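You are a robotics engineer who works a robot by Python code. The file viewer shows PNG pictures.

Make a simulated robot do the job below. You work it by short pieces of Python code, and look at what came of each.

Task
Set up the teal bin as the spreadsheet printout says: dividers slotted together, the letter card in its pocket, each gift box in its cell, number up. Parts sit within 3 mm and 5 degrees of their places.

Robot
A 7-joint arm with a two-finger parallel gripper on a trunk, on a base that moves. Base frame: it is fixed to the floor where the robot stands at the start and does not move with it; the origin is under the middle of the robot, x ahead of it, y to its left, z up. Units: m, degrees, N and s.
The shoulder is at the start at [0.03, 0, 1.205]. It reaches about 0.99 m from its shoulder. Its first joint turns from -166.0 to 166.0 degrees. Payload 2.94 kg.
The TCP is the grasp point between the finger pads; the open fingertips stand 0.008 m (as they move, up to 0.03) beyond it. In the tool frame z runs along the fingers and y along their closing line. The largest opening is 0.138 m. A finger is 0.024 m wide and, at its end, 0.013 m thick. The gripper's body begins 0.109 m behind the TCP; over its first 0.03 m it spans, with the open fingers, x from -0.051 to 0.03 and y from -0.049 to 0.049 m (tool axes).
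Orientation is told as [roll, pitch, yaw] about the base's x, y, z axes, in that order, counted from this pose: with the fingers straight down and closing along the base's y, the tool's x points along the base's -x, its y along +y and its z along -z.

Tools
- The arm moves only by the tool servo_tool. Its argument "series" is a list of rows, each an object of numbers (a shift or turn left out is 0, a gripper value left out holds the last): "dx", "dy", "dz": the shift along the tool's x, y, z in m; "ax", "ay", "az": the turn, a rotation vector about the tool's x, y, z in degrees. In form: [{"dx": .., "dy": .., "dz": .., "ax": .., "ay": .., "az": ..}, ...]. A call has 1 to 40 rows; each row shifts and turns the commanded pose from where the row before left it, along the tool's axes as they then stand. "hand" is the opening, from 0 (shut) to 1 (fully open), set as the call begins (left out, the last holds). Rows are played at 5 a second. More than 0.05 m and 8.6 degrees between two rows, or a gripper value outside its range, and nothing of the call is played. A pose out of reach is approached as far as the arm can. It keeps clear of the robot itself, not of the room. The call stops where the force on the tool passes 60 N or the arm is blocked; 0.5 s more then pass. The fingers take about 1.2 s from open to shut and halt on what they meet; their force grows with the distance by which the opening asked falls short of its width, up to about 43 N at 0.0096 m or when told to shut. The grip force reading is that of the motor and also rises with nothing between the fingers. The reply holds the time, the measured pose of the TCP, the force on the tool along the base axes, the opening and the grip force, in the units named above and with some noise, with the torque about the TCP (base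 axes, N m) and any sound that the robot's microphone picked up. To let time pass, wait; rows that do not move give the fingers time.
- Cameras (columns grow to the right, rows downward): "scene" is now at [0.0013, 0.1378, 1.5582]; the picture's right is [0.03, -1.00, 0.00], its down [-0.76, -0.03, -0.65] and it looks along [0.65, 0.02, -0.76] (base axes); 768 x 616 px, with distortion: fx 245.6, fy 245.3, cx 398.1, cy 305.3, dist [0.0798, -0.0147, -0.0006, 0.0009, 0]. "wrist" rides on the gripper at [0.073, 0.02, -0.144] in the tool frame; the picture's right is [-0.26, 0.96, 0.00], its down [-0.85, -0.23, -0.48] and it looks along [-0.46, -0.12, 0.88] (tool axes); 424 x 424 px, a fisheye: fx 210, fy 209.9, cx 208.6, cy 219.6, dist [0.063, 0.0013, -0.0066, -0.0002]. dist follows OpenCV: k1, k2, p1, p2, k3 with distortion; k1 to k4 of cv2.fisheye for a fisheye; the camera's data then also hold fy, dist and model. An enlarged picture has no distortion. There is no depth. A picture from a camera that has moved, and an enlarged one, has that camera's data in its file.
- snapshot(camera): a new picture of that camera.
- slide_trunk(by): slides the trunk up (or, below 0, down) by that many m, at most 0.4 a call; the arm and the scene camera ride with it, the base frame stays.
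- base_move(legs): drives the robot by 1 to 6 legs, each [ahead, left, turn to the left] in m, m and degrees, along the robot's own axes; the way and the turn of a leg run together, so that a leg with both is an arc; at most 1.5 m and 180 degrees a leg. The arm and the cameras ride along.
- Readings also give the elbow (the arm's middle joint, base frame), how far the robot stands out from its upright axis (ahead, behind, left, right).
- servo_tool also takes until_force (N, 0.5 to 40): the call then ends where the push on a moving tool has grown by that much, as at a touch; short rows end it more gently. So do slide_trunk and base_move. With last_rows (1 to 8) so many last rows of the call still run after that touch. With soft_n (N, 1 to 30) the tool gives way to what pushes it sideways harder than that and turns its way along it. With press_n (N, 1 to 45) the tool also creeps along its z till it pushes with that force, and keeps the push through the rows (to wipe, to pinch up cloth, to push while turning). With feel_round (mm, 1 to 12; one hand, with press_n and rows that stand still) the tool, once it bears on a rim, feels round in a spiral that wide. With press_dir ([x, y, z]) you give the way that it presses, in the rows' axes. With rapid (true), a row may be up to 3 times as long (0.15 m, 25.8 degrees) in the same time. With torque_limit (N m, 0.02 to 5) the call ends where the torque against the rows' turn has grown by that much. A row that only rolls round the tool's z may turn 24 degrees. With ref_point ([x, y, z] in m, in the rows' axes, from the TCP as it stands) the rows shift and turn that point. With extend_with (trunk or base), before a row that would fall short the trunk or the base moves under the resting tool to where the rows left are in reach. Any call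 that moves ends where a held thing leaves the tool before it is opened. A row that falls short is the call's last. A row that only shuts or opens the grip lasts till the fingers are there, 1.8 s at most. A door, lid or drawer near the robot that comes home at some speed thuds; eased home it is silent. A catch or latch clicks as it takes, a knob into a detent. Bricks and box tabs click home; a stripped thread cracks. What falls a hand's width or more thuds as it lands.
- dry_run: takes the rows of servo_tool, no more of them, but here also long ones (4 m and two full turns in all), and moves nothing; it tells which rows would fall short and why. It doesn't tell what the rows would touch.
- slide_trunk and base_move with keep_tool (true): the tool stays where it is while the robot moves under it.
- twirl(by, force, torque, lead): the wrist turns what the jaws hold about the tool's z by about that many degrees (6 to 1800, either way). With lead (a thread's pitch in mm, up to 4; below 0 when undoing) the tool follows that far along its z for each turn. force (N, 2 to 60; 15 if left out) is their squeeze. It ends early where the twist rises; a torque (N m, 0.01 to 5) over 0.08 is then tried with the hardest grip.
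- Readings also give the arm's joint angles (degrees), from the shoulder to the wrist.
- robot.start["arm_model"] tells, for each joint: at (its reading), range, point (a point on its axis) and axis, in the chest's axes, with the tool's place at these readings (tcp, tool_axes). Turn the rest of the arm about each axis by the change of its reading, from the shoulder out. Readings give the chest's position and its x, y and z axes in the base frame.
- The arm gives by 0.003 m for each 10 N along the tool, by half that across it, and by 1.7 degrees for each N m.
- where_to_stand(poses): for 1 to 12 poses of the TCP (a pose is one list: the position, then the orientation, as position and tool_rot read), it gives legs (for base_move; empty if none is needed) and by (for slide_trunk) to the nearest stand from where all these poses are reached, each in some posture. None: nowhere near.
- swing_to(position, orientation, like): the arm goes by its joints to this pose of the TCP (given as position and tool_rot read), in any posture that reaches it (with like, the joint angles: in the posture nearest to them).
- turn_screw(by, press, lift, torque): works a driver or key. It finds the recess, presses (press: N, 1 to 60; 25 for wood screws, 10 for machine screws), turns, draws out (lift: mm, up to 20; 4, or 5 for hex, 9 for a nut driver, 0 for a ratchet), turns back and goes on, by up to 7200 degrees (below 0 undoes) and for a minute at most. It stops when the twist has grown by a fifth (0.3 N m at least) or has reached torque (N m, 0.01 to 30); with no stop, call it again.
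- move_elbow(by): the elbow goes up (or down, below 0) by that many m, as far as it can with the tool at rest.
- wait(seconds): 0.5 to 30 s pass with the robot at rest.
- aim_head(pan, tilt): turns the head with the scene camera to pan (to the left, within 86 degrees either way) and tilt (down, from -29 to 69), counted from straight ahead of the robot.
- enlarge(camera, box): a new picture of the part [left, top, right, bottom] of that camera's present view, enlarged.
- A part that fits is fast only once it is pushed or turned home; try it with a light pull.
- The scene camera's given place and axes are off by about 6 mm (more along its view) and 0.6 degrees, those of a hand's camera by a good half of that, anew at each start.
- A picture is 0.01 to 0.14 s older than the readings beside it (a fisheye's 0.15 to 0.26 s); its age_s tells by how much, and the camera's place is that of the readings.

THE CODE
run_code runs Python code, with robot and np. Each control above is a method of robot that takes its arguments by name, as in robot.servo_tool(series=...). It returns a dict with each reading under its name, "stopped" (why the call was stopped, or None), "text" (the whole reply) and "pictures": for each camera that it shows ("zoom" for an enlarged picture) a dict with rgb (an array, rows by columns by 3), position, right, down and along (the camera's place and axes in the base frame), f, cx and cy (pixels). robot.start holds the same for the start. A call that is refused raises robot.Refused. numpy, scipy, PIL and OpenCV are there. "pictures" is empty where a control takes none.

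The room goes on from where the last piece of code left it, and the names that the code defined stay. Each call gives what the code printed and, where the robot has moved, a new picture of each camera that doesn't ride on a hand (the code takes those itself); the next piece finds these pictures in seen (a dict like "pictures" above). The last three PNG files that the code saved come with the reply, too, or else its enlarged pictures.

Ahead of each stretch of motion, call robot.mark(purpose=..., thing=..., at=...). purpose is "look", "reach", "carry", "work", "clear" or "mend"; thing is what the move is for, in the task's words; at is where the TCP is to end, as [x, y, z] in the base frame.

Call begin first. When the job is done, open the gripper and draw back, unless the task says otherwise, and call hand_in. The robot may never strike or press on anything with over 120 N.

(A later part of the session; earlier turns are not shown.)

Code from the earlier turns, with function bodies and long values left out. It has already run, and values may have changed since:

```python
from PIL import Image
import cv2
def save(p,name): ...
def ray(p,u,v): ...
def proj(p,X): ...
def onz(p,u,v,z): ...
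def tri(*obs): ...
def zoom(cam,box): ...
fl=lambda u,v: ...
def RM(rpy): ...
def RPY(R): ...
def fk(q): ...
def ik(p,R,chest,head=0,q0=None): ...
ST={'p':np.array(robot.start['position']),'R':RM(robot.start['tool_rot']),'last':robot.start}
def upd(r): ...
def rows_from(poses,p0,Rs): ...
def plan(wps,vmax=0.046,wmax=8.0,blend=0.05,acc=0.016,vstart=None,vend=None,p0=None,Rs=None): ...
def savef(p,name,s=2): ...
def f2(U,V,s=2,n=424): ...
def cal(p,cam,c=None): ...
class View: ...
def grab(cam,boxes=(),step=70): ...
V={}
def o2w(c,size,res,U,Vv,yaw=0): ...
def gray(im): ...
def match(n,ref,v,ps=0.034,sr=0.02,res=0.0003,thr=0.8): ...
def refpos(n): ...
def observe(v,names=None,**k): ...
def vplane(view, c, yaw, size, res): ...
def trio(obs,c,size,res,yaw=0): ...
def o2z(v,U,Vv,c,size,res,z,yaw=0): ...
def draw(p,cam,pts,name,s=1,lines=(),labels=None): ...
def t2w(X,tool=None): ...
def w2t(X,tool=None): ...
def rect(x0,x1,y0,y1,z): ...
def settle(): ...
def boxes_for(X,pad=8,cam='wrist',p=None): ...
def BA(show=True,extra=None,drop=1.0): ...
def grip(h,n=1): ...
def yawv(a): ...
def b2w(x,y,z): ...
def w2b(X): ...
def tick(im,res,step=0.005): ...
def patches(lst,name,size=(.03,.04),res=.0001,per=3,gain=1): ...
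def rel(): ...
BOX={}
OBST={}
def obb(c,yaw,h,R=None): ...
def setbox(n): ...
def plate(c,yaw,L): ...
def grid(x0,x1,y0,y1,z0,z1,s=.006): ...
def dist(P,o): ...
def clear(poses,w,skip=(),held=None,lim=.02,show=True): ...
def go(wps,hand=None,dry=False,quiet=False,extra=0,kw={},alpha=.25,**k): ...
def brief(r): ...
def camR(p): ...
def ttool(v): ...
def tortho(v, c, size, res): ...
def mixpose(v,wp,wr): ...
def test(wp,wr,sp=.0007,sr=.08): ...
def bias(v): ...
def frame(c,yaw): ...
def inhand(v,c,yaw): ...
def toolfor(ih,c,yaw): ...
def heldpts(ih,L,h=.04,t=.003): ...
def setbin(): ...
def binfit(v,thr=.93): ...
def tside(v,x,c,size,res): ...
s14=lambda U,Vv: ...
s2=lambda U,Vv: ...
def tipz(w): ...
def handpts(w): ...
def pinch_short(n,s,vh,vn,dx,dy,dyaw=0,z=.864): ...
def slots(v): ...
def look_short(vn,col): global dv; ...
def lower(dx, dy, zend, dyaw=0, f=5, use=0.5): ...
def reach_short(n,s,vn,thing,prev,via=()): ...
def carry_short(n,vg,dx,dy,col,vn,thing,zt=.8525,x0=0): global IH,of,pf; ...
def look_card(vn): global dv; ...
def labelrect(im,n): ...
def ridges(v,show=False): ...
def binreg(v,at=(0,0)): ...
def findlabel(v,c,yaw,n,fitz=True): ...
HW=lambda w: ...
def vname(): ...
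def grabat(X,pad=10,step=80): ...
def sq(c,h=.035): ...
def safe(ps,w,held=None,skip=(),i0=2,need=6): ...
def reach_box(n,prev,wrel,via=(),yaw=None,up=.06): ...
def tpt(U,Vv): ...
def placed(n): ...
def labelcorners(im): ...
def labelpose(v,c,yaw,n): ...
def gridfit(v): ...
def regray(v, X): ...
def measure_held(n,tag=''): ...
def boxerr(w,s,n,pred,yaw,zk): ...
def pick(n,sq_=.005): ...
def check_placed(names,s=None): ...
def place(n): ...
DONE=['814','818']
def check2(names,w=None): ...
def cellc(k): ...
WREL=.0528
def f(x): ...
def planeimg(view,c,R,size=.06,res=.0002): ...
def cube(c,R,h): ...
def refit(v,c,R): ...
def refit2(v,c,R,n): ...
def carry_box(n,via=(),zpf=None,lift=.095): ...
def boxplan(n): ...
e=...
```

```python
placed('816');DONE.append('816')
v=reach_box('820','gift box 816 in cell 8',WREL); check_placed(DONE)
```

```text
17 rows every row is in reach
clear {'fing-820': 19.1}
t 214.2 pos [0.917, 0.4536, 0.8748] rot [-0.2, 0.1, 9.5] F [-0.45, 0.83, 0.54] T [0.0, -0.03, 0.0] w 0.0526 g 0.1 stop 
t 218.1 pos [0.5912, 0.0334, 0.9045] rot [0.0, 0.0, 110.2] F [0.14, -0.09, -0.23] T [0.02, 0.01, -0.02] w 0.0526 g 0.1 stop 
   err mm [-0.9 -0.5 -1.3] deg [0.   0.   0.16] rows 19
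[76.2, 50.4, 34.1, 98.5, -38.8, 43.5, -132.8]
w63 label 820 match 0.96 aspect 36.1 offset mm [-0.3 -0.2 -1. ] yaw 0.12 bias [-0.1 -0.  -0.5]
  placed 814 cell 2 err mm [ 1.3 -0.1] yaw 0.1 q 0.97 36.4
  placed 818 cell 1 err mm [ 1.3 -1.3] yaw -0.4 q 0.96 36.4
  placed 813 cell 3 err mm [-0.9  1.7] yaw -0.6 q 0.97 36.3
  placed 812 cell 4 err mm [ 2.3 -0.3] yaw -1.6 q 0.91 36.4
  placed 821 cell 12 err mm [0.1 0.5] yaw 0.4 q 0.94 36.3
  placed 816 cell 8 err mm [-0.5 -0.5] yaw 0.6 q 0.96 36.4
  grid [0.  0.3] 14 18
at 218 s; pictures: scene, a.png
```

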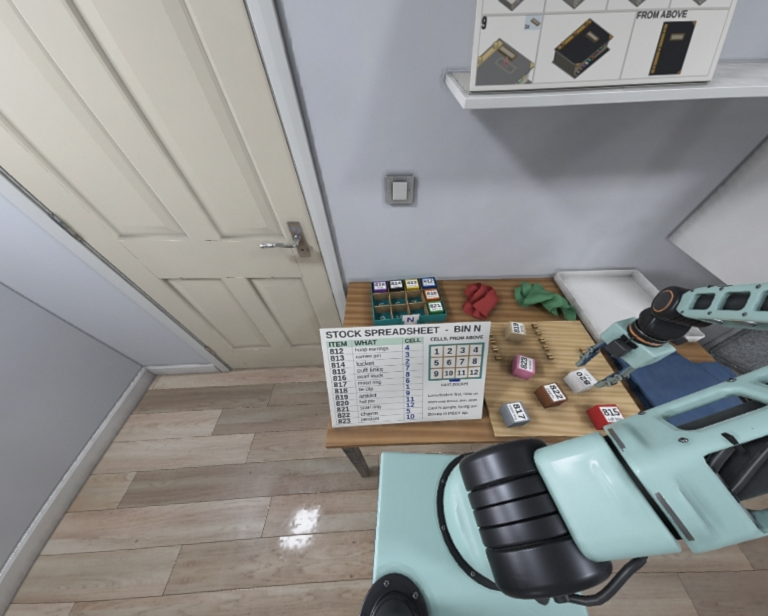

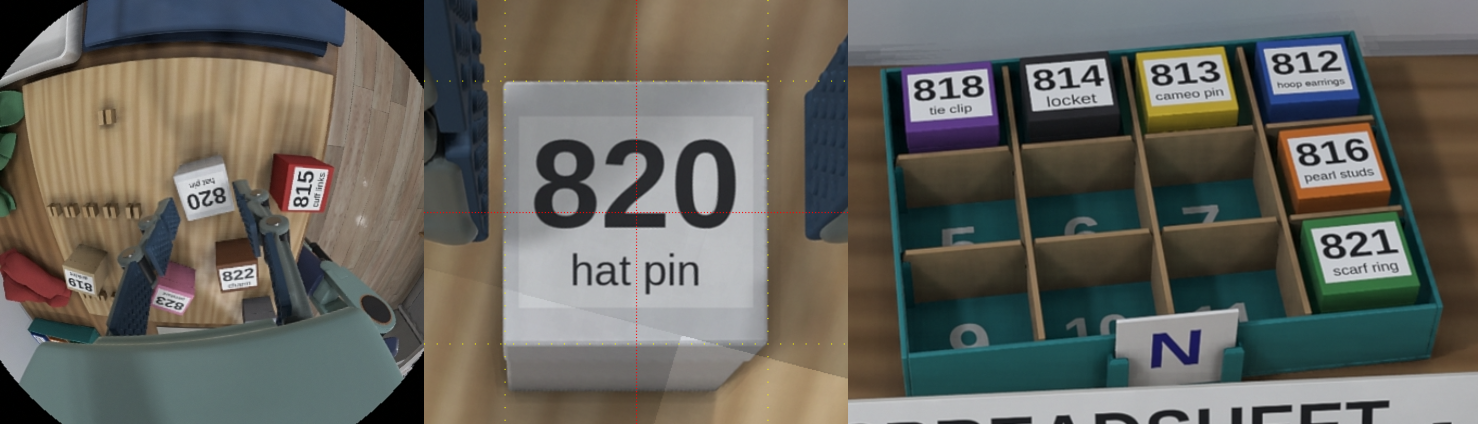

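```python
print(OBST.keys())
assert BOX['820']['seen'][2]>.85
assert any('card' in k for k in OBST)
pick('820'); carry_box('820')
```

```text
dict_keys(['823', '820', '822', '817', '815', '819', 'sheet', 'wall', 'switch', 'shelf', 'binN', 'binF', 'binL', 'binR', 'red', 'green', 'longN', 'longF', 's_mid', 's_left', 's_right', 'pocket', 'cardP', '814p', '818p', '813p', '812p', '821p', '816p'])
label ok True target [0.5919 0.0338 0.8763]
t 219.3 pos [0.5923, 0.0339, 0.8752] rot [0.0, 0.0, 110.2] F [0.0, -0.2, -0.3] T [-0.01, 0.0, 0.0] w 0.0663 g 0.1 stop 
   err mm [ 0.4  0.1 -1.1] deg [0.   0.   0.05] rows 5
t 220.3 pos [0.5924, 0.0337, 0.8751] rot [0.0, 0.0, 110.2] F [0.0, -0.18, -0.01] T [-0.03, -0.04, 0.01] w 0.0492 g 16.8 stop 
Traceback (most recent call last):
  File "code99", line 4, in <module>
    pick('820'); carry_box('820')
    ~~~~^^^^^^^
  File "code78", line 32, in pick
    v='w'+vname();V[v]=grabat([sq(b['c'],.04)]);c,yw,sc,s1=findlabel(v,b['c'],b['up'],n,fitz=False)
                                                           ~~~~~~~~~^^^^^^^^^^^^^^^^^^^^^^^^^^^^^^^
  File "code67", line 33, in findlabel
    di,dj,da,s1,s2_=labelrect(V[v].ortho(c,(.06,.06),.0002,yaw),n);ex,ey=yawv(yaw);c=c-di*.0002*ex-dj*.0002*ey;yaw+=da
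                    ~~~~~~~~~^^^^^^^^^^^^^^^^^^^^^^^^^^^^^^^^^^^^^
  File "code66", line 14, in labelrect
    for _ in range(3): m=np.polyfit(P[keep,0],P[keep,1],1);keep=np.abs(np.polyval(m,P[:,0])-P[:,1])<1
                         ~~~~~~~~~~^^^^^^^^^^^^^^^^^^^^^^^
TypeError: expected non-empty vector for x
at 220 s; pictures: scene, 1049_zoom.png, 1050_zoom.png, 1051_zoom.png
```

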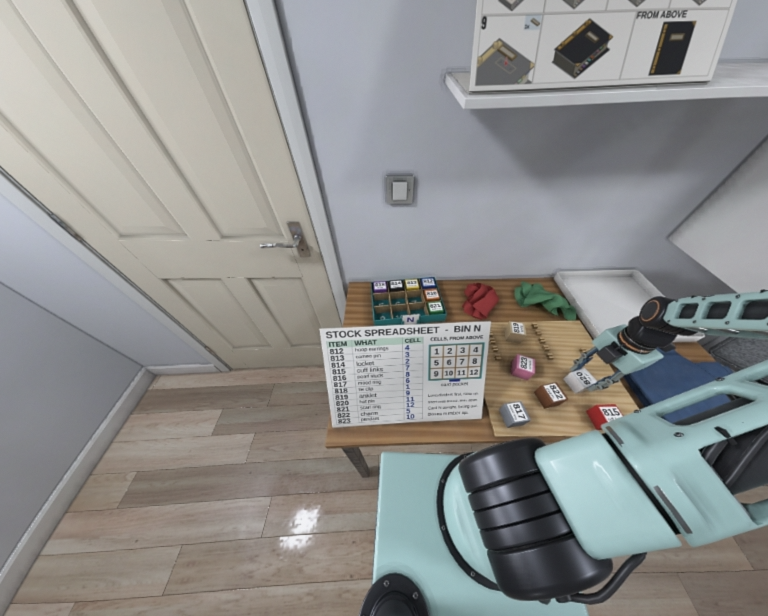

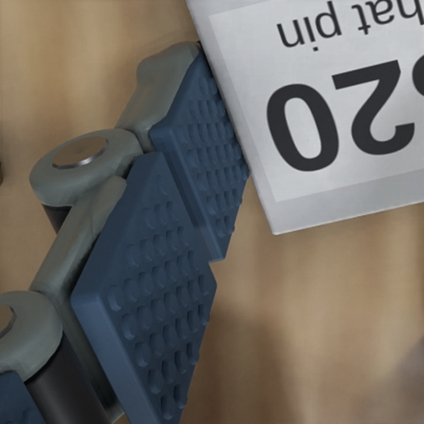

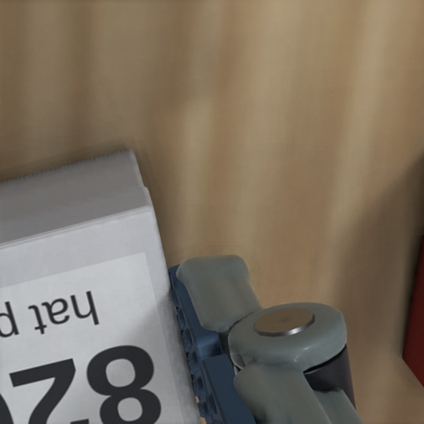

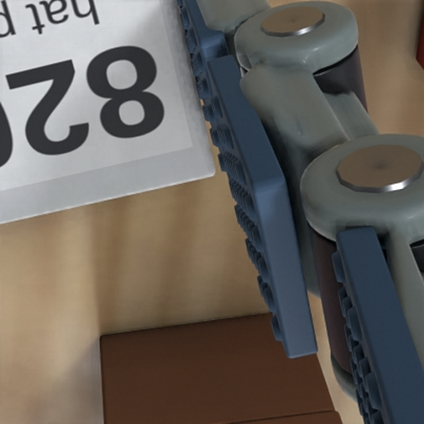

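```python
_labelrect0=labelrect
TPL={}
def hp(im):
    g=im.astype(np.float32).mean(2);bg=cv2.GaussianBlur(cv2.dilate(g,np.ones((41,41),np.uint8)),(0,0),10);return cv2.GaussianBlur(g/bg,(0,0),1.5)
def mktpl(n,v):
    c,yw,sc,s1=findlabel(v,BOX[n]['c'],BOX[n]['up'],n);im=V[v].ortho(c,(.06,.06),.0002,yw);r=_labelrect0(im,n);TPL[n]=(hp(im),r);print(r);return im
im0=mktpl('820','w63')
def labelrect(im,n):
    if n not in TPL: return _labelrect0(im,n)
    T,r=TPL[n];I=hp(im);i0,i1,j0,j1=68,232,48,252
    W=np.array([[1,0,j0],[0,1,i0]],np.float32)
    _,W=cv2.findTransformECC(T[i0:i1,j0:j1].copy(),I,W,cv2.MOTION_AFFINE,(3,100,1e-6),None,5)
    c=W@[149.5-j0,149.5-i0,1]-149.5
    return c[1]+r[0],c[0]+r[1],-np.degrees((W[1,0]-W[0,1])/2)+r[2],W[1,1]*r[3],W[0,0]*r[4]
# sign check against the edge finder on a displaced, turned view
c63=BOX['820']['seen'][0]-bias('w63')[0]
t=V['w63'].ortho(c63+[.0004,-.0003,0],(.06,.06),.0002,BOX['820']['seen'][1]+1.)
print(np.round(_labelrect0(t,'820'),2),np.round(labelrect(t,'820'),2))
n='820';b=BOX[n];v='w64'
c,yw,sc,s1=findlabel(v,b['c'],b['up'],n,fitz=False)
o_=V[v].cam0()['position'];c=o_+(c-o_)*(1+.6*(36.15/s1-1))
b['IH']=inhand(v,c,yw);print(v,'in hand mm',(b['IH'][0]*1000).round(1),'yaw',round(yw-RPY(ttool(v)[1])[2],2),sc,s1,'label z',c[2].round(4))
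im=np.hstack([V[v].tiles[0]['rgb'],cv2.resize(tick(V[v].ortho(c,(.1,.1),.0002,yw),.0002,.0248),(424,424))]);Image.fromarray(im).save('c.png')
```

```text
(np.float64(0.0017376428658764098), np.float64(-0.00418330198043293), np.float64(-0.00391264487678757), np.float64(180.4635873665238), np.float64(221.00373681579515))
[ -2.11  -1.38  -1.01 180.5  221.02] [ -2.11  -1.33  -1.   180.44 220.96]
w64 in hand mm [ 1.4  0.3 17.4] yaw -0.11 0.94 36.1 label z 0.8582
at 220 s; pictures: c.png
```

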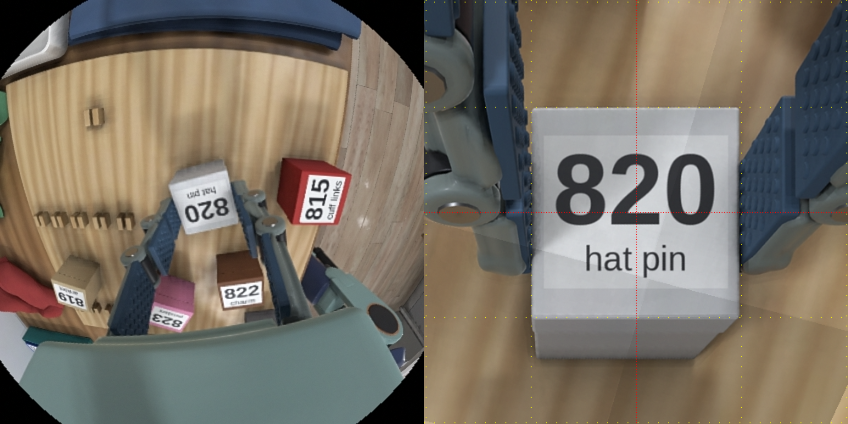

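```python
carry_box('820')
```

```text
pf [0.8432 0.511  0.8693] [-0.06, -0.02, 9.17]
22 rows every row is in reach
clear {'held-binN': 9.3, 'held-s_mid': 9.9, 'held-longN': 10.4, 'held-s_right': 10.4, 'held-cardP': 11.6}
t 225.9 pos [0.8433, 0.5114, 0.9173] rot [0.0, 0.0, 9.2] F [0.1, -0.17, -0.6] T [0.03, -0.05, 0.03] w 0.0492 g 17.5 stop 
   err mm [0.1 0.4 0. ] deg [0.06 0.03 0.03] rows 25
[1.7, 51.8, 14.4, 82.6, -15.5, 47.6, 8.8]
w65 820 cell 11 ERR [1.4 1. ] yaw 0.13 z 53.0 (size 52.9 known 53.8) ztri 52.5 miss 0.2 scene [0.6 1.5] q 0.88 (9, 13)
at 226 s; pictures: scene, a.png
```

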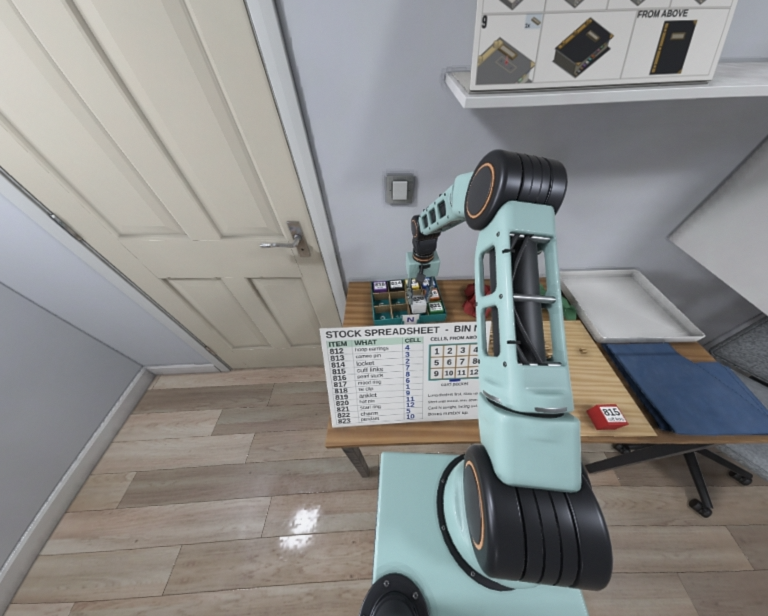

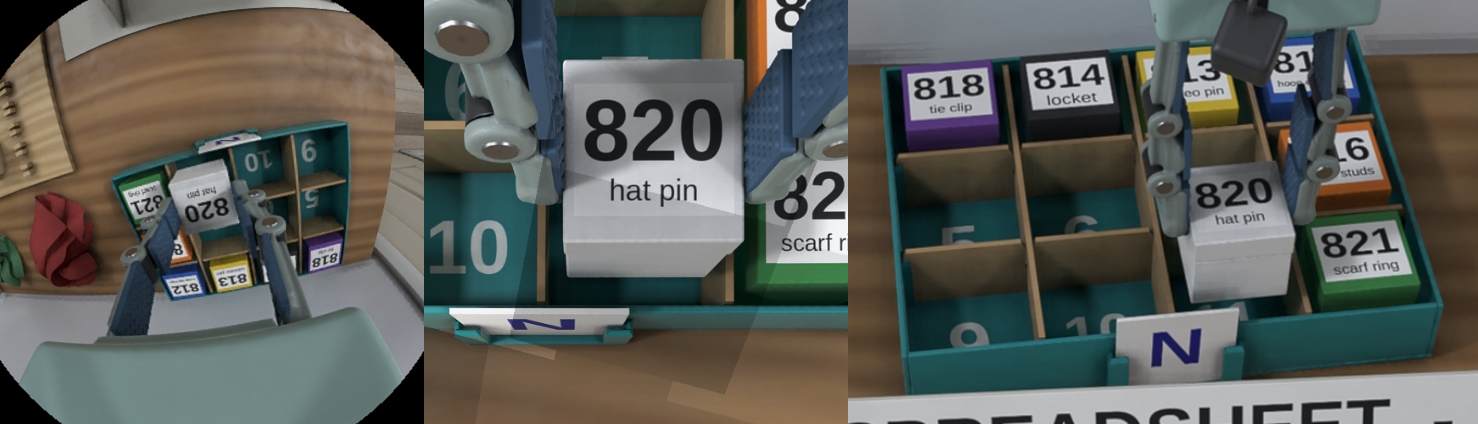

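```python
e=BOX['820']['err'];BOX['820']['err']=(np.array([.0009,.0004]),e[1],e[2])
place('820')
```

```text
t 228.6 pos [0.8421, 0.5115, 0.8724] rot [0.1, -0.1, 9.2] F [0.8, 0.5, 1.5] T [0.02, 0.01, 0.02] w 0.0492 g 17.4 stop stopped in row 11: the force on the tool changed by as much as was ask
   err mm [-0.3  0.7  0. ] deg [ 0.16 -0.06  0.09] rows 11
z above expected mm 3.1
w66 820 cell 11 ERR [-0.1  0.4] yaw 0.09 z 9.5 (size 9.5 known 8.9) ztri 9.9 miss 0.1 scene [0.5 0.2] q 0.91 (13, 15)
at 229 s; pictures: scene, b.png
```

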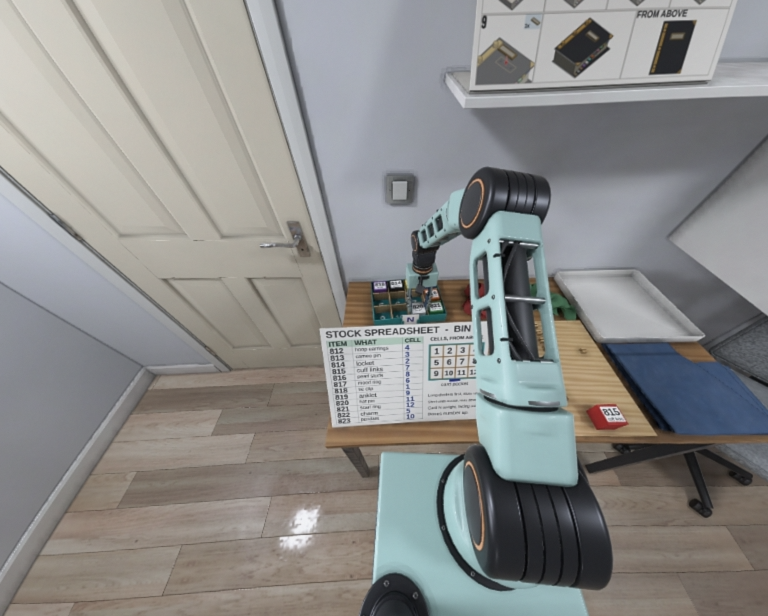

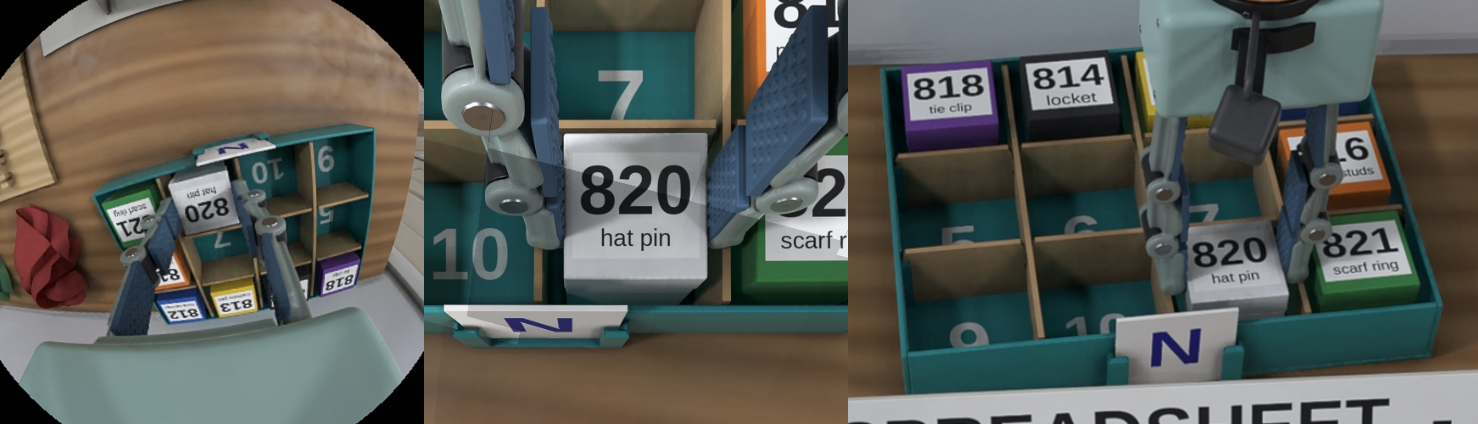

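```python
placed('820');DONE.append('820')
v=reach_box('815','gift box 820 in cell 11',WREL,via=[([.77,.29,.945],7)]); check_placed(DONE)
```

```text
18 rows every row is in reach
clear {'fing-815': 19.1}
t 229.2 pos [0.8419, 0.5115, 0.8724] rot [0.1, -0.1, 9.2] F [0.32, 0.12, 0.34] T [-0.01, -0.01, 0.05] w 0.0521 g 0.0 stop 
t 233.3 pos [0.492, 0.0172, 0.9137] rot [0.0, -0.2, 5.1] F [0.1, 0.24, -0.59] T [0.0, -0.01, -0.03] w 0.0521 g 0.1 stop 
   err mm [0.8 1.2 1.4] deg [ 0.02 -0.2   0.01] rows 20
[72.1, 40.0, 12.3, 108.0, -14.0, 33.4, -55.8]
w67 label 815 match 0.89 aspect 36.2 offset mm [-0.3  0.7 -0.9] yaw -0.06 bias [0.4 0.6 0.9]
  placed 814 cell 2 err mm [ 1.3 -0.4] yaw 0.1 q 0.97 36.4
  placed 818 cell 1 err mm [ 1.3 -1.6] yaw -0.4 q 0.96 36.4
  placed 813 cell 3 err mm [-0.9  1.4] yaw -0.6 q 0.96 36.3
  placed 812 cell 4 err mm [ 2.3 -0.5] yaw -1.6 q 0.91 36.4
  placed 821 cell 12 err mm [0.2 0.2] yaw 0.3 q 0.94 36.3
  placed 816 cell 8 err mm [-0.5 -0.8] yaw 0.5 q 0.95 36.4
  placed 820 cell 11 err mm [ 0.8 -0.3] yaw 0.3 q 0.97 36.0
  grid [-0.   0.6] 14 18
at 233 s; pictures: scene, a.png
```

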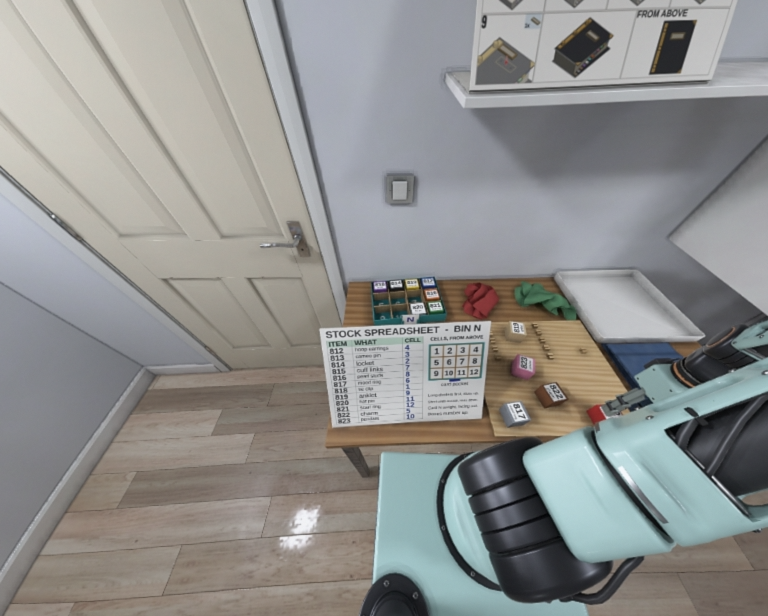

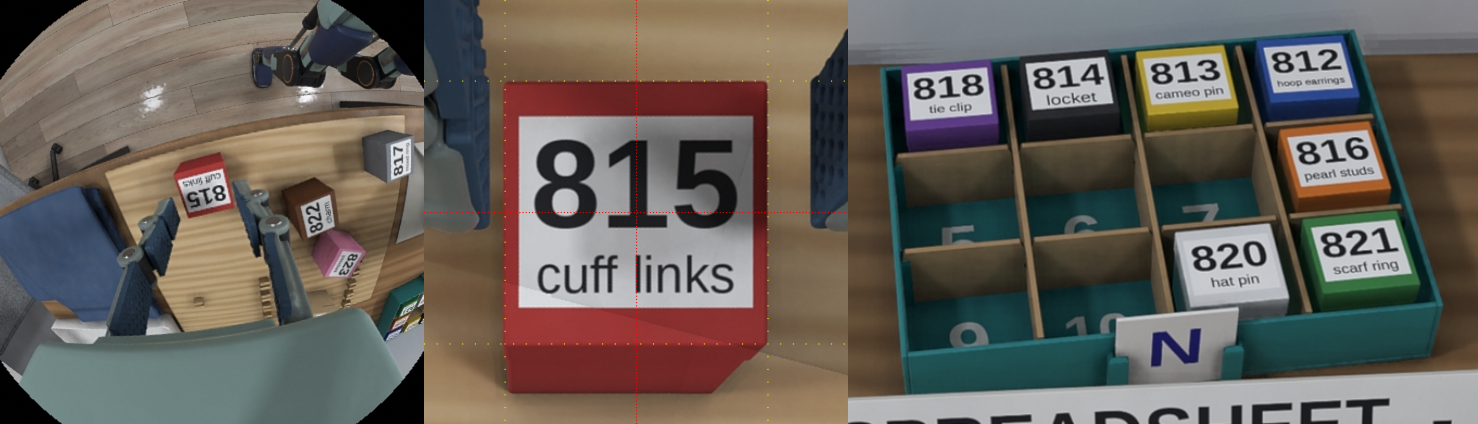

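```python
assert BOX['815']['seen'][2]>.85
pick('815'); carry_box('815',via=[([.78,.29,.975],7)])
```

```text
label ok False target [0.4912 0.016  0.8808]
t 234.6 pos [0.4904, 0.0172, 0.8808] rot [0.0, -0.2, 5.1] F [0.5, 0.5, 0.6] T [0.01, 0.0, 0.0] w 0.0664 g 0.0 stop 
   err mm [-0.8  1.2  0. ] deg [ 0.02 -0.2   0.01] rows 5
t 235.6 pos [0.4908, 0.017, 0.8813] rot [-0.1, 0.2, 5.0] F [-0.14, -0.1, -0.11] T [-0.03, -0.04, 0.04] w 0.0493 g 17.0 stop 
w68 in hand mm [ 0.8  0.3 17.8] yaw -0.02 0.83 36.0 label z 0.8644
pf [0.9088 0.5215 0.8755] [-0.07, -0.04, 9.08]
25 rows every row is in reach
clear {'held-longN': 9.4, 'held-s_mid': 9.4, 'held-longF': 9.6, 'held-s_right': 9.9, 'held-816p': 17.3}
t 241.3 pos [0.9094, 0.5198, 0.9229] rot [0.1, -0.3, 8.7] F [-0.12, -0.17, -0.47] T [0.01, 0.02, 0.0] w 0.0493 g 17.2 stop 
   err mm [ 0.6 -1.7 -0.6] deg [ 0.21 -0.23 -0.38] rows 28
[0.7, 61.3, 16.2, 61.9, -16.6, 58.6, 7.4]
w69 815 cell 7 ERR [ 1.7 -1.4] yaw -0.39 z 58.9 (size 59.2 known 59.7) ztri 58.3 miss 0.1 scene [ 0.6 -1.3] q 0.87 (11, 13)
at 241 s; pictures: scene, c.png, a.png
```

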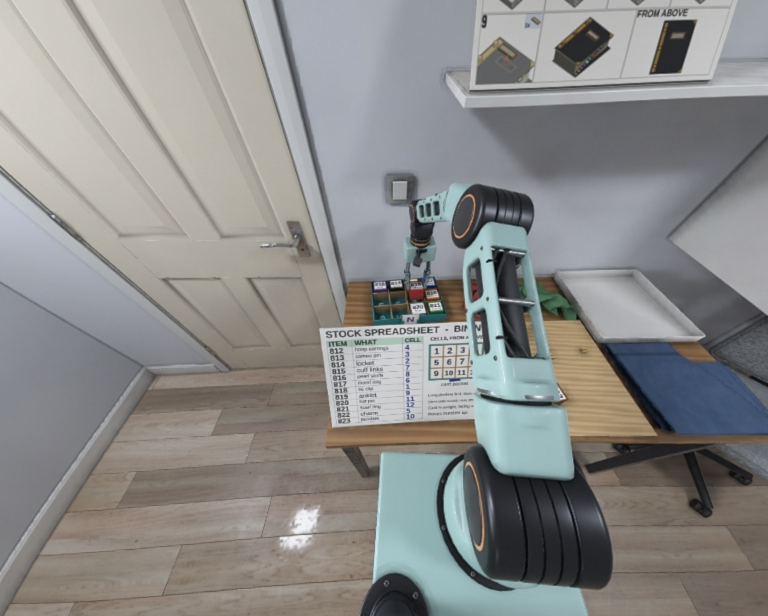

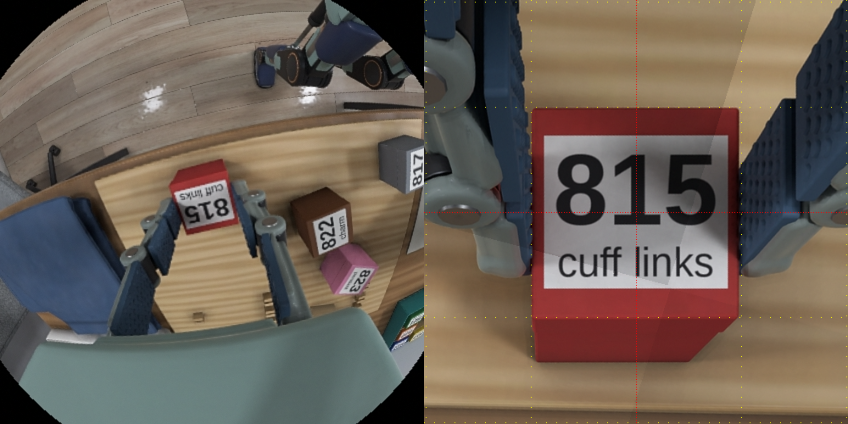

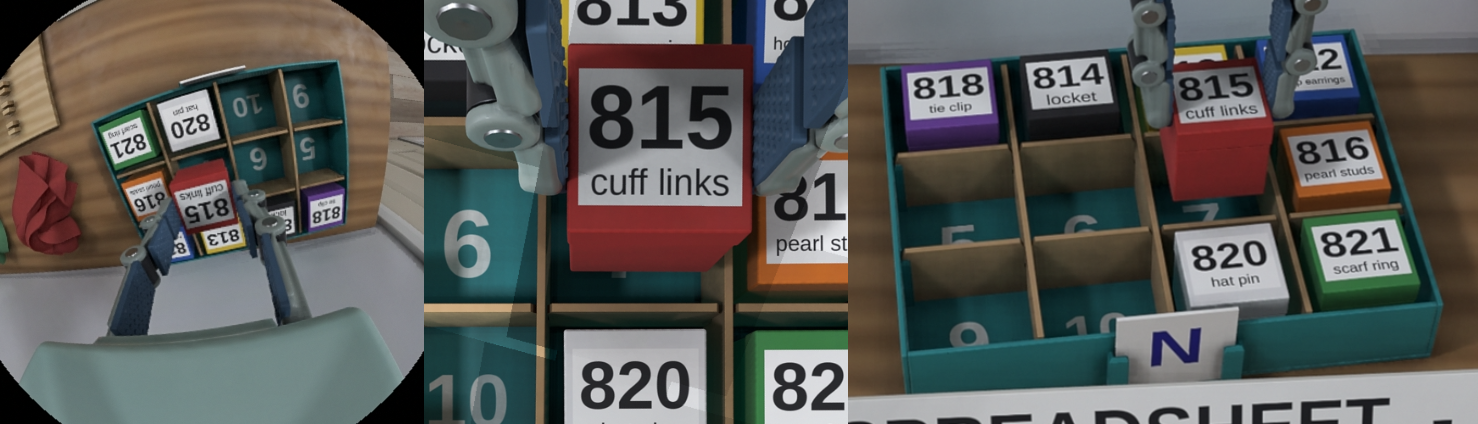

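```python
e=BOX['815']['err'];BOX['815']['err']=(np.array([.0012,-.0014]),e[1],e[2])
place('815')
```

```text
t 244.2 pos [0.9079, 0.5206, 0.878] rot [0.1, -0.3, 9.3] F [0.1, 0.7, 1.0] T [0.0, -0.02, 0.04] w 0.0493 g 17.3 stop stopped in row 11: the force on the tool changed by as much as was ask
   err mm [ 0.  -0.5  0. ] deg [ 0.16 -0.17  0.12] rows 11
z above expected mm 2.5
w70 815 cell 7 ERR [ 0.4 -0.9] yaw 0.16 z 13.4 (size 13.6 known 14.8) ztri 12.3 miss 0.3 scene [-1.4 -0.9] q 0.83 (10, 15)
at 244 s; pictures: scene, b.png
```

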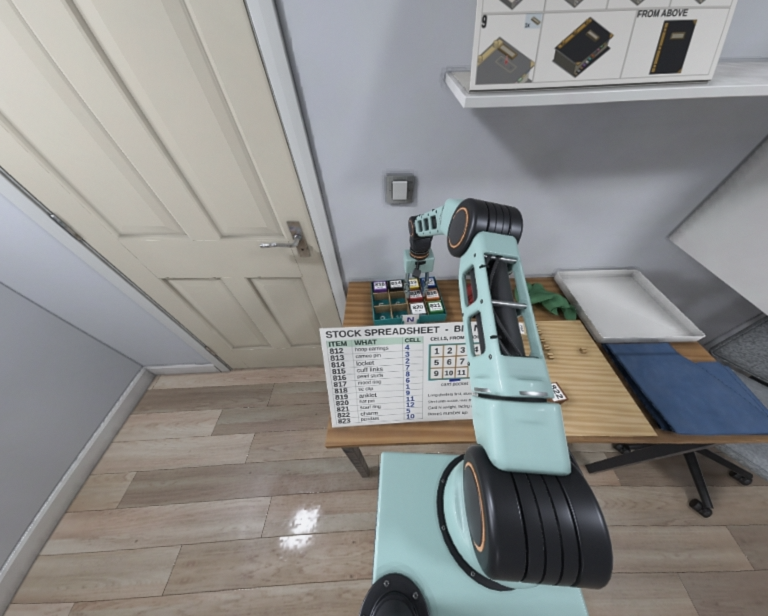

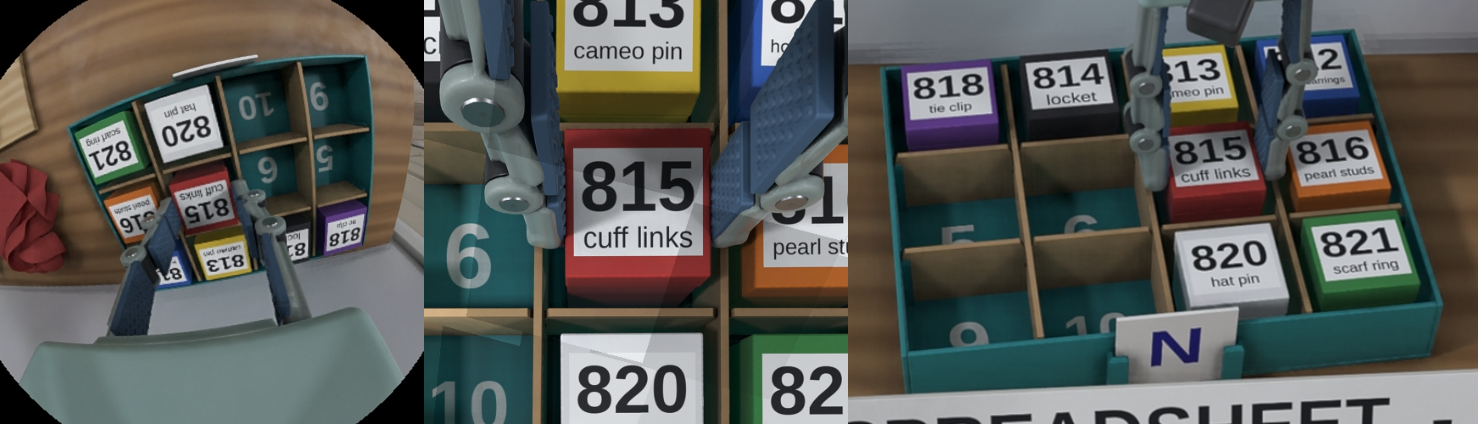

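```python
placed('815');DONE.append('815')
v=reach_box('823','gift box 815 in cell 7',WREL,via=[([.77,.29,.945],45)]); check_placed(DONE)
```

```text
14 rows every row is in reach
clear {'fing-823': 19.1}
t 245.0 pos [0.9072, 0.5219, 0.8778] rot [0.0, 0.1, 9.4] F [0.38, -0.2, 0.09] T [0.02, 0.01, -0.03] w 0.0525 g 0.1 stop 
t 248.3 pos [0.6262, 0.1899, 0.9103] rot [0.0, 0.0, 71.2] F [-0.14, -0.01, -0.47] T [0.0, -0.03, -0.02] w 0.0525 g 0.1 stop 
   err mm [ 1.1  0.7 -1.6] deg [ 0.    0.   -0.33] rows 16
[57.0, 39.0, 27.0, 116.3, -32.4, 32.1, -78.4]
w71 label 823 match 0.97 aspect 36.1 offset mm [-0.3 -0.5 -1.5] yaw -0.06 bias [ 0.3 -0.7 -1. ]
  placed 814 cell 2 err mm [ 1.2 -0.4] yaw 0.1 q 0.97 36.4
  placed 818 cell 1 err mm [ 1.2 -1.5] yaw -0.3 q 0.96 36.4
  placed 813 cell 3 err mm [-1.   1.4] yaw -0.6 q 0.96 36.2
  placed 812 cell 4 err mm [ 2.2 -0.5] yaw -1.6 q 0.92 36.4
  placed 821 cell 12 err mm [0.1 0.3] yaw 0.3 q 0.95 36.3
  placed 816 cell 8 err mm [-0.6 -0.6] yaw 0.6 q 0.96 36.4
  placed 820 cell 11 err mm [ 0.7 -0.2] yaw 0.3 q 0.97 36.0
  placed 815 cell 7 err mm [ 1.2 -1.2] yaw 0.3 q 0.96 36.4
  grid [0.1 0.6] 12 17
at 248 s; pictures: scene, a.png
```

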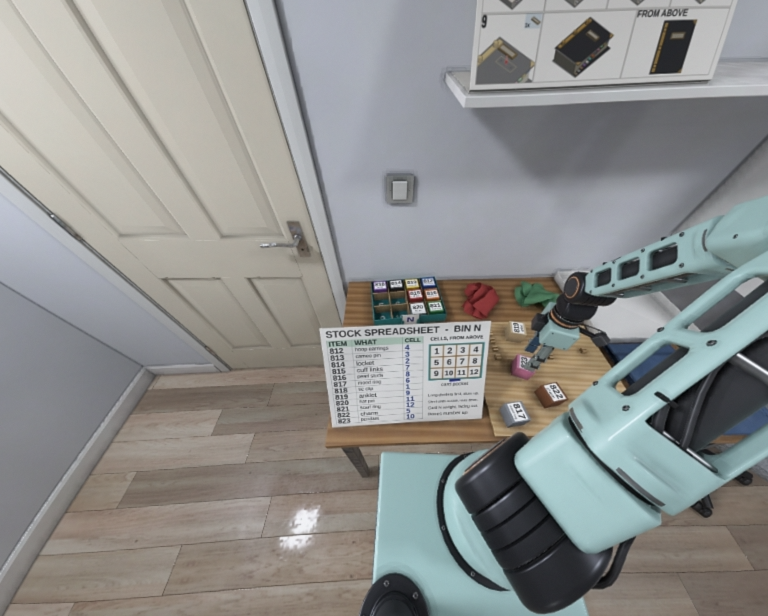

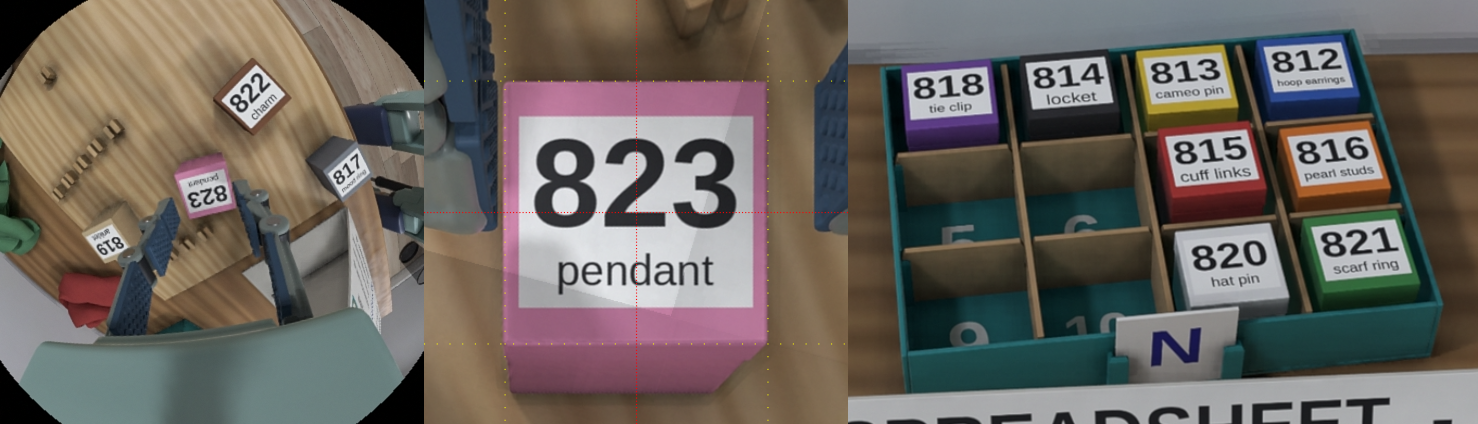

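```python
assert BOX['823']['seen'][2]>.85
pick('823'); carry_box('823',via=[([.775,.30,.975],45)])
```

```text
label ok True target [0.6249 0.1888 0.88  ]
t 249.4 pos [0.6238, 0.1891, 0.8803] rot [0.0, 0.0, 71.2] F [0.2, -0.3, -0.3] T [-0.01, 0.02, 0.05] w 0.0664 g 0.0 stop 
   err mm [-1.1  0.3  0.3] deg [ 0.    0.   -0.27] rows 5
t 250.4 pos [0.6237, 0.1891, 0.8804] rot [0.0, 0.0, 71.2] F [-0.06, 0.18, 0.1] T [-0.04, 0.0, 0.04] w 0.0492 g 16.2 stop 
w72 in hand mm [ 0.7  0.1 16.2] yaw 0.16 0.96 36.3 label z 0.8648
pf [0.8318 0.5773 0.8746] [0.11, -0.06, 8.9]
20 rows every row is in reach
clear {'held-binN': 9.6, 'held-s_left': 10.1, 'held-longN': 10.7, 'held-s_mid': 10.7, 'held-cardP': 11.6}
t 257.8 pos [0.8311, 0.5782, 0.9211] rot [0.1, -0.1, 9.2] F [0.09, -0.58, -0.29] T [0.03, 0.02, -0.02] w 0.0492 g 16.6 stop 
   err mm [-0.7  0.9 -1.5] deg [-0.   -0.04  0.3 ] rows 23
[-3.9, 51.7, 16.1, 82.3, -17.0, 48.3, 16.5]
w73 823 cell 10 ERR [1.  2.2] yaw 0.3 z 58.1 (size 57.3 known 58.4) ztri 58.1 miss 0.6 scene [0.7 1.7] q 0.89 (6, 12)
at 258 s; pictures: scene, c.png, a.png
```

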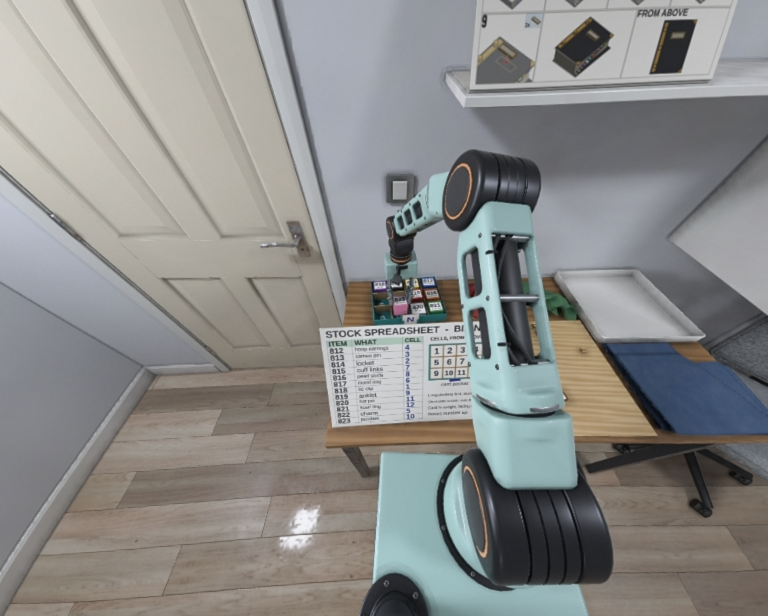

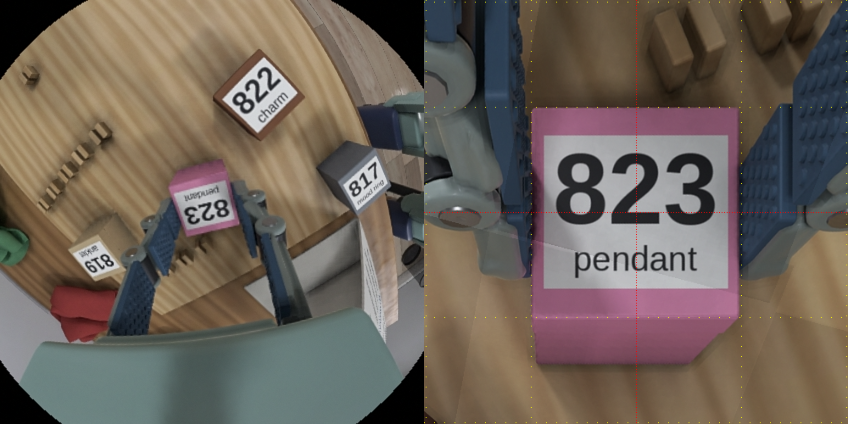

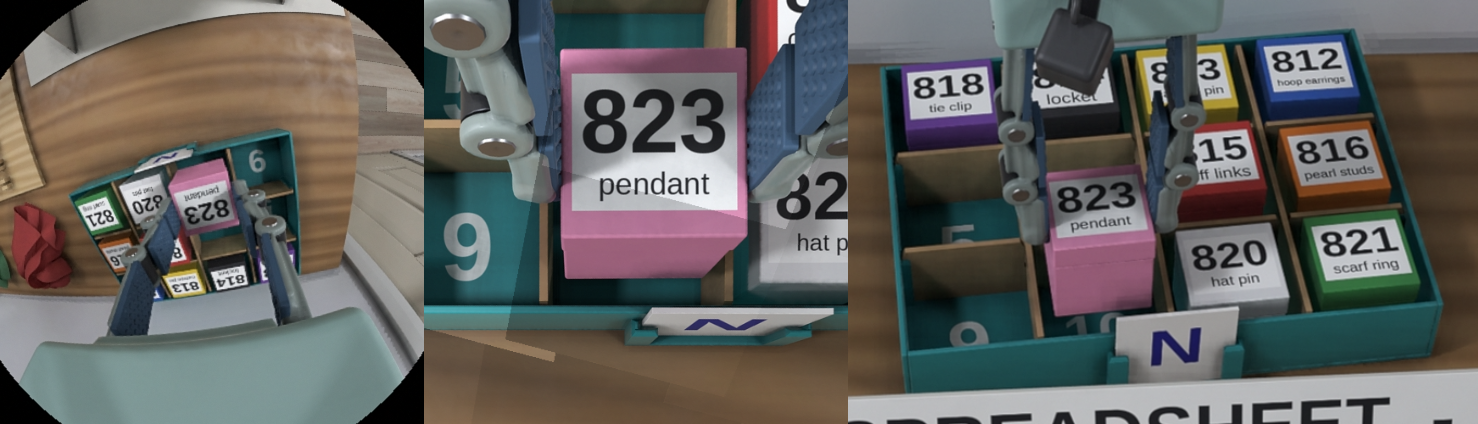

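```python
e=BOX['823']['err'];BOX['823']['err']=(np.array([.0007,.0016]),e[1],e[2])
place('823')
```

```text
t 260.7 pos [0.8303, 0.5753, 0.8744] rot [-0.1, 0.0, 8.7] F [0.1, -0.4, 1.7] T [0.0, 0.03, 0.01] w 0.0492 g 16.5 stop stopped in row 11: the force on the tool changed by as much as was ask
   err mm [-0.5 -1.2  0. ] deg [-0.22  0.04 -0.13] rows 11
z above expected mm -0.2
w74 823 cell 10 ERR [-1.2 -1.2] yaw -0.24 z 11.9 (size 11.7 known 11.9) ztri 12.0 miss 0.5 scene [-1.1 -1.6] q 0.91 (9, 13)
at 261 s; pictures: scene, b.png
```

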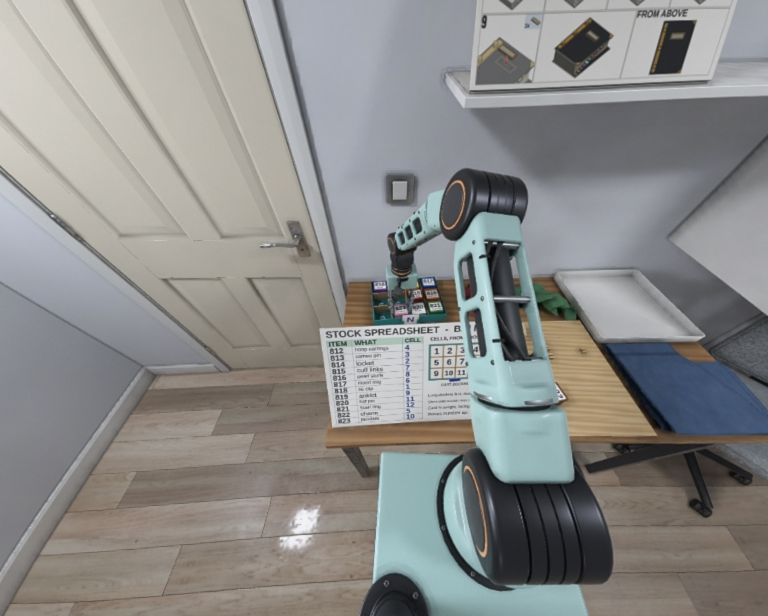

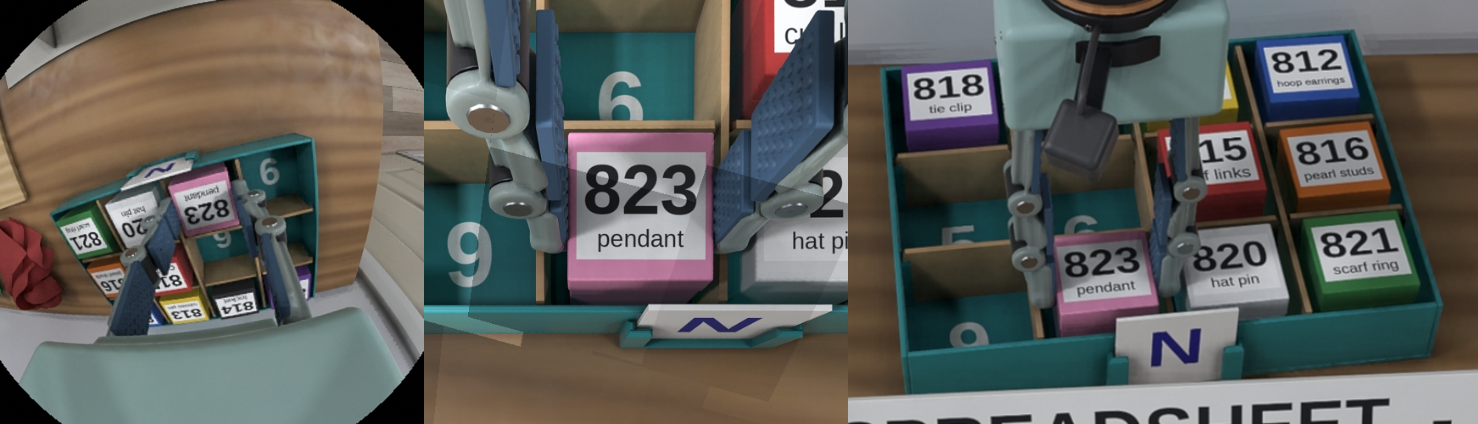

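```python
placed('823');DONE.append('823')
def try_reach(n,via,up=.06):
    P=boxplan(n);g=P['g'];o=list(P['o']);p=ST['cp'];oc=RPY(ST['cR']);oc[2]+=360*round((ST['yaw']-oc[2])/360)
    wps=[(p+[0,0,up],oc.tolist(),.03)]+list(via)+[(g+[0,0,.06],o),(g+[0,0,P['d']+.02],o,.02)]
    ps=go(wps,dry=True,blend=.045)
    try: safe(ps,.053,i0=3)
    except AssertionError as e: print('unsafe',e)
    ps2=go(wps+[(g,o)],dry=True,blend=.045)
    print(robot.dry_run(series=rows_from(ps2,ST['cp'],ST['cR'])[:40])['text'])
print(boxplan('817'))
try_reach('817',[([.77,.33,.945],0),([.68,.20,.945],-40),([.56,.21,.945],-70)])
print([ (j['range']) for j in robot.start['arm_model']['joints']] if 'joints' in robot.start['arm_model'] else robot.start['arm_model'])
```

```text
{'g': array([0.4829, 0.2542, 0.8788]), 'o': [0, 0, np.float64(-78.30525873687908)], 'pf': array([0.8974, 0.5879, 0.873 ]), 'of': [0, 0, np.float64(9.062244408804844)], 'd': 0.009, 'h': np.float64(0.04859999999999998), 'prot': np.float64(0.007499999999999951)}
21 rows every row is in reach
clear {'fing-817': 19.1, 'body-sheet': 21.0}
22 rows every row is in reach
every row is in reach
{'at': [-38.09, 9.23, 4.35, 111.54, -0.81, 59.26, 42.81], 'range': [[-164.0, 164.0], [-84.0, 118.0], [-147.0, 147.0], [2.0, 147.0], [-164.0, 164.0], [-115.0, 115.0], [-172.0, 172.0]], 'point': [[0.03, 0.0, -0.14], [0.03, 0.0, 0.0], [0.0436, 0.0107, 0.1066], [0.1003, 0.0584, 0.3499], [0.1841, 0.1354, 0.322], [0.3342, 0.2743, 0.2004], [0.3342, 0.2743, 0.1304]], 'axis': [[0.0, 0.0, -1.0], [-0.6169, 0.7871, 0.0], [0.1262, 0.0989, 0.9871], [-0.6741, 0.7386, 0.0122], [0.6307, 0.584, -0.5111], [-0.6794, 0.7338, 0.0001], [0.0, 0.0001, -1.0]], 'slides': [False, False, False, False, False, False, False], 'tcp': [0.3342, 0.2744, -0.0716], 'tool_axes': [[-1.0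, 0.0001, 0.0], [0.0001, 1.0, 0.0001], [0.0, 0.0001, -1.0]]}
at 261 s; pictures: scene
```

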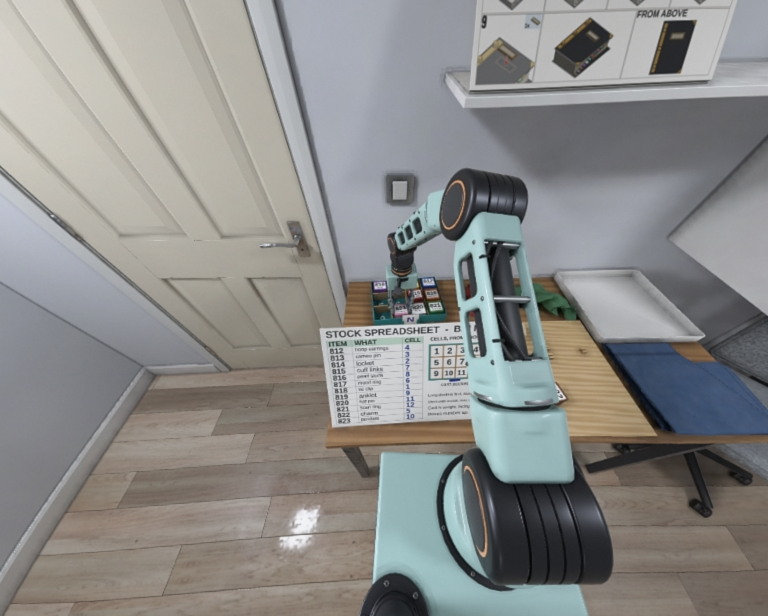

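```python
for via in [[([.79,.33,.945],5),([.68,.18,.945],-35),([.55,.20,.945],-68)],
            [([.79,.31,.945],5),([.64,.175,.945],-42)],
            [([.80,.30,.945],0),([.60,.16,.945],-50)]]:
    try_reach('817',via)
```

```text
21 rows every row is in reach
clear {'fing-817': 19.1}
22 rows every row is in reach
every row is in reach
21 rows every row is in reach
clear {'fing-817': 19.1}
22 rows every row is in reach
every row is in reach
20 rows every row is in reach
clear {'fing-817': 19.1}
22 rows every row is in reach
every row is in reach
at 261 s; pictures: scene
```

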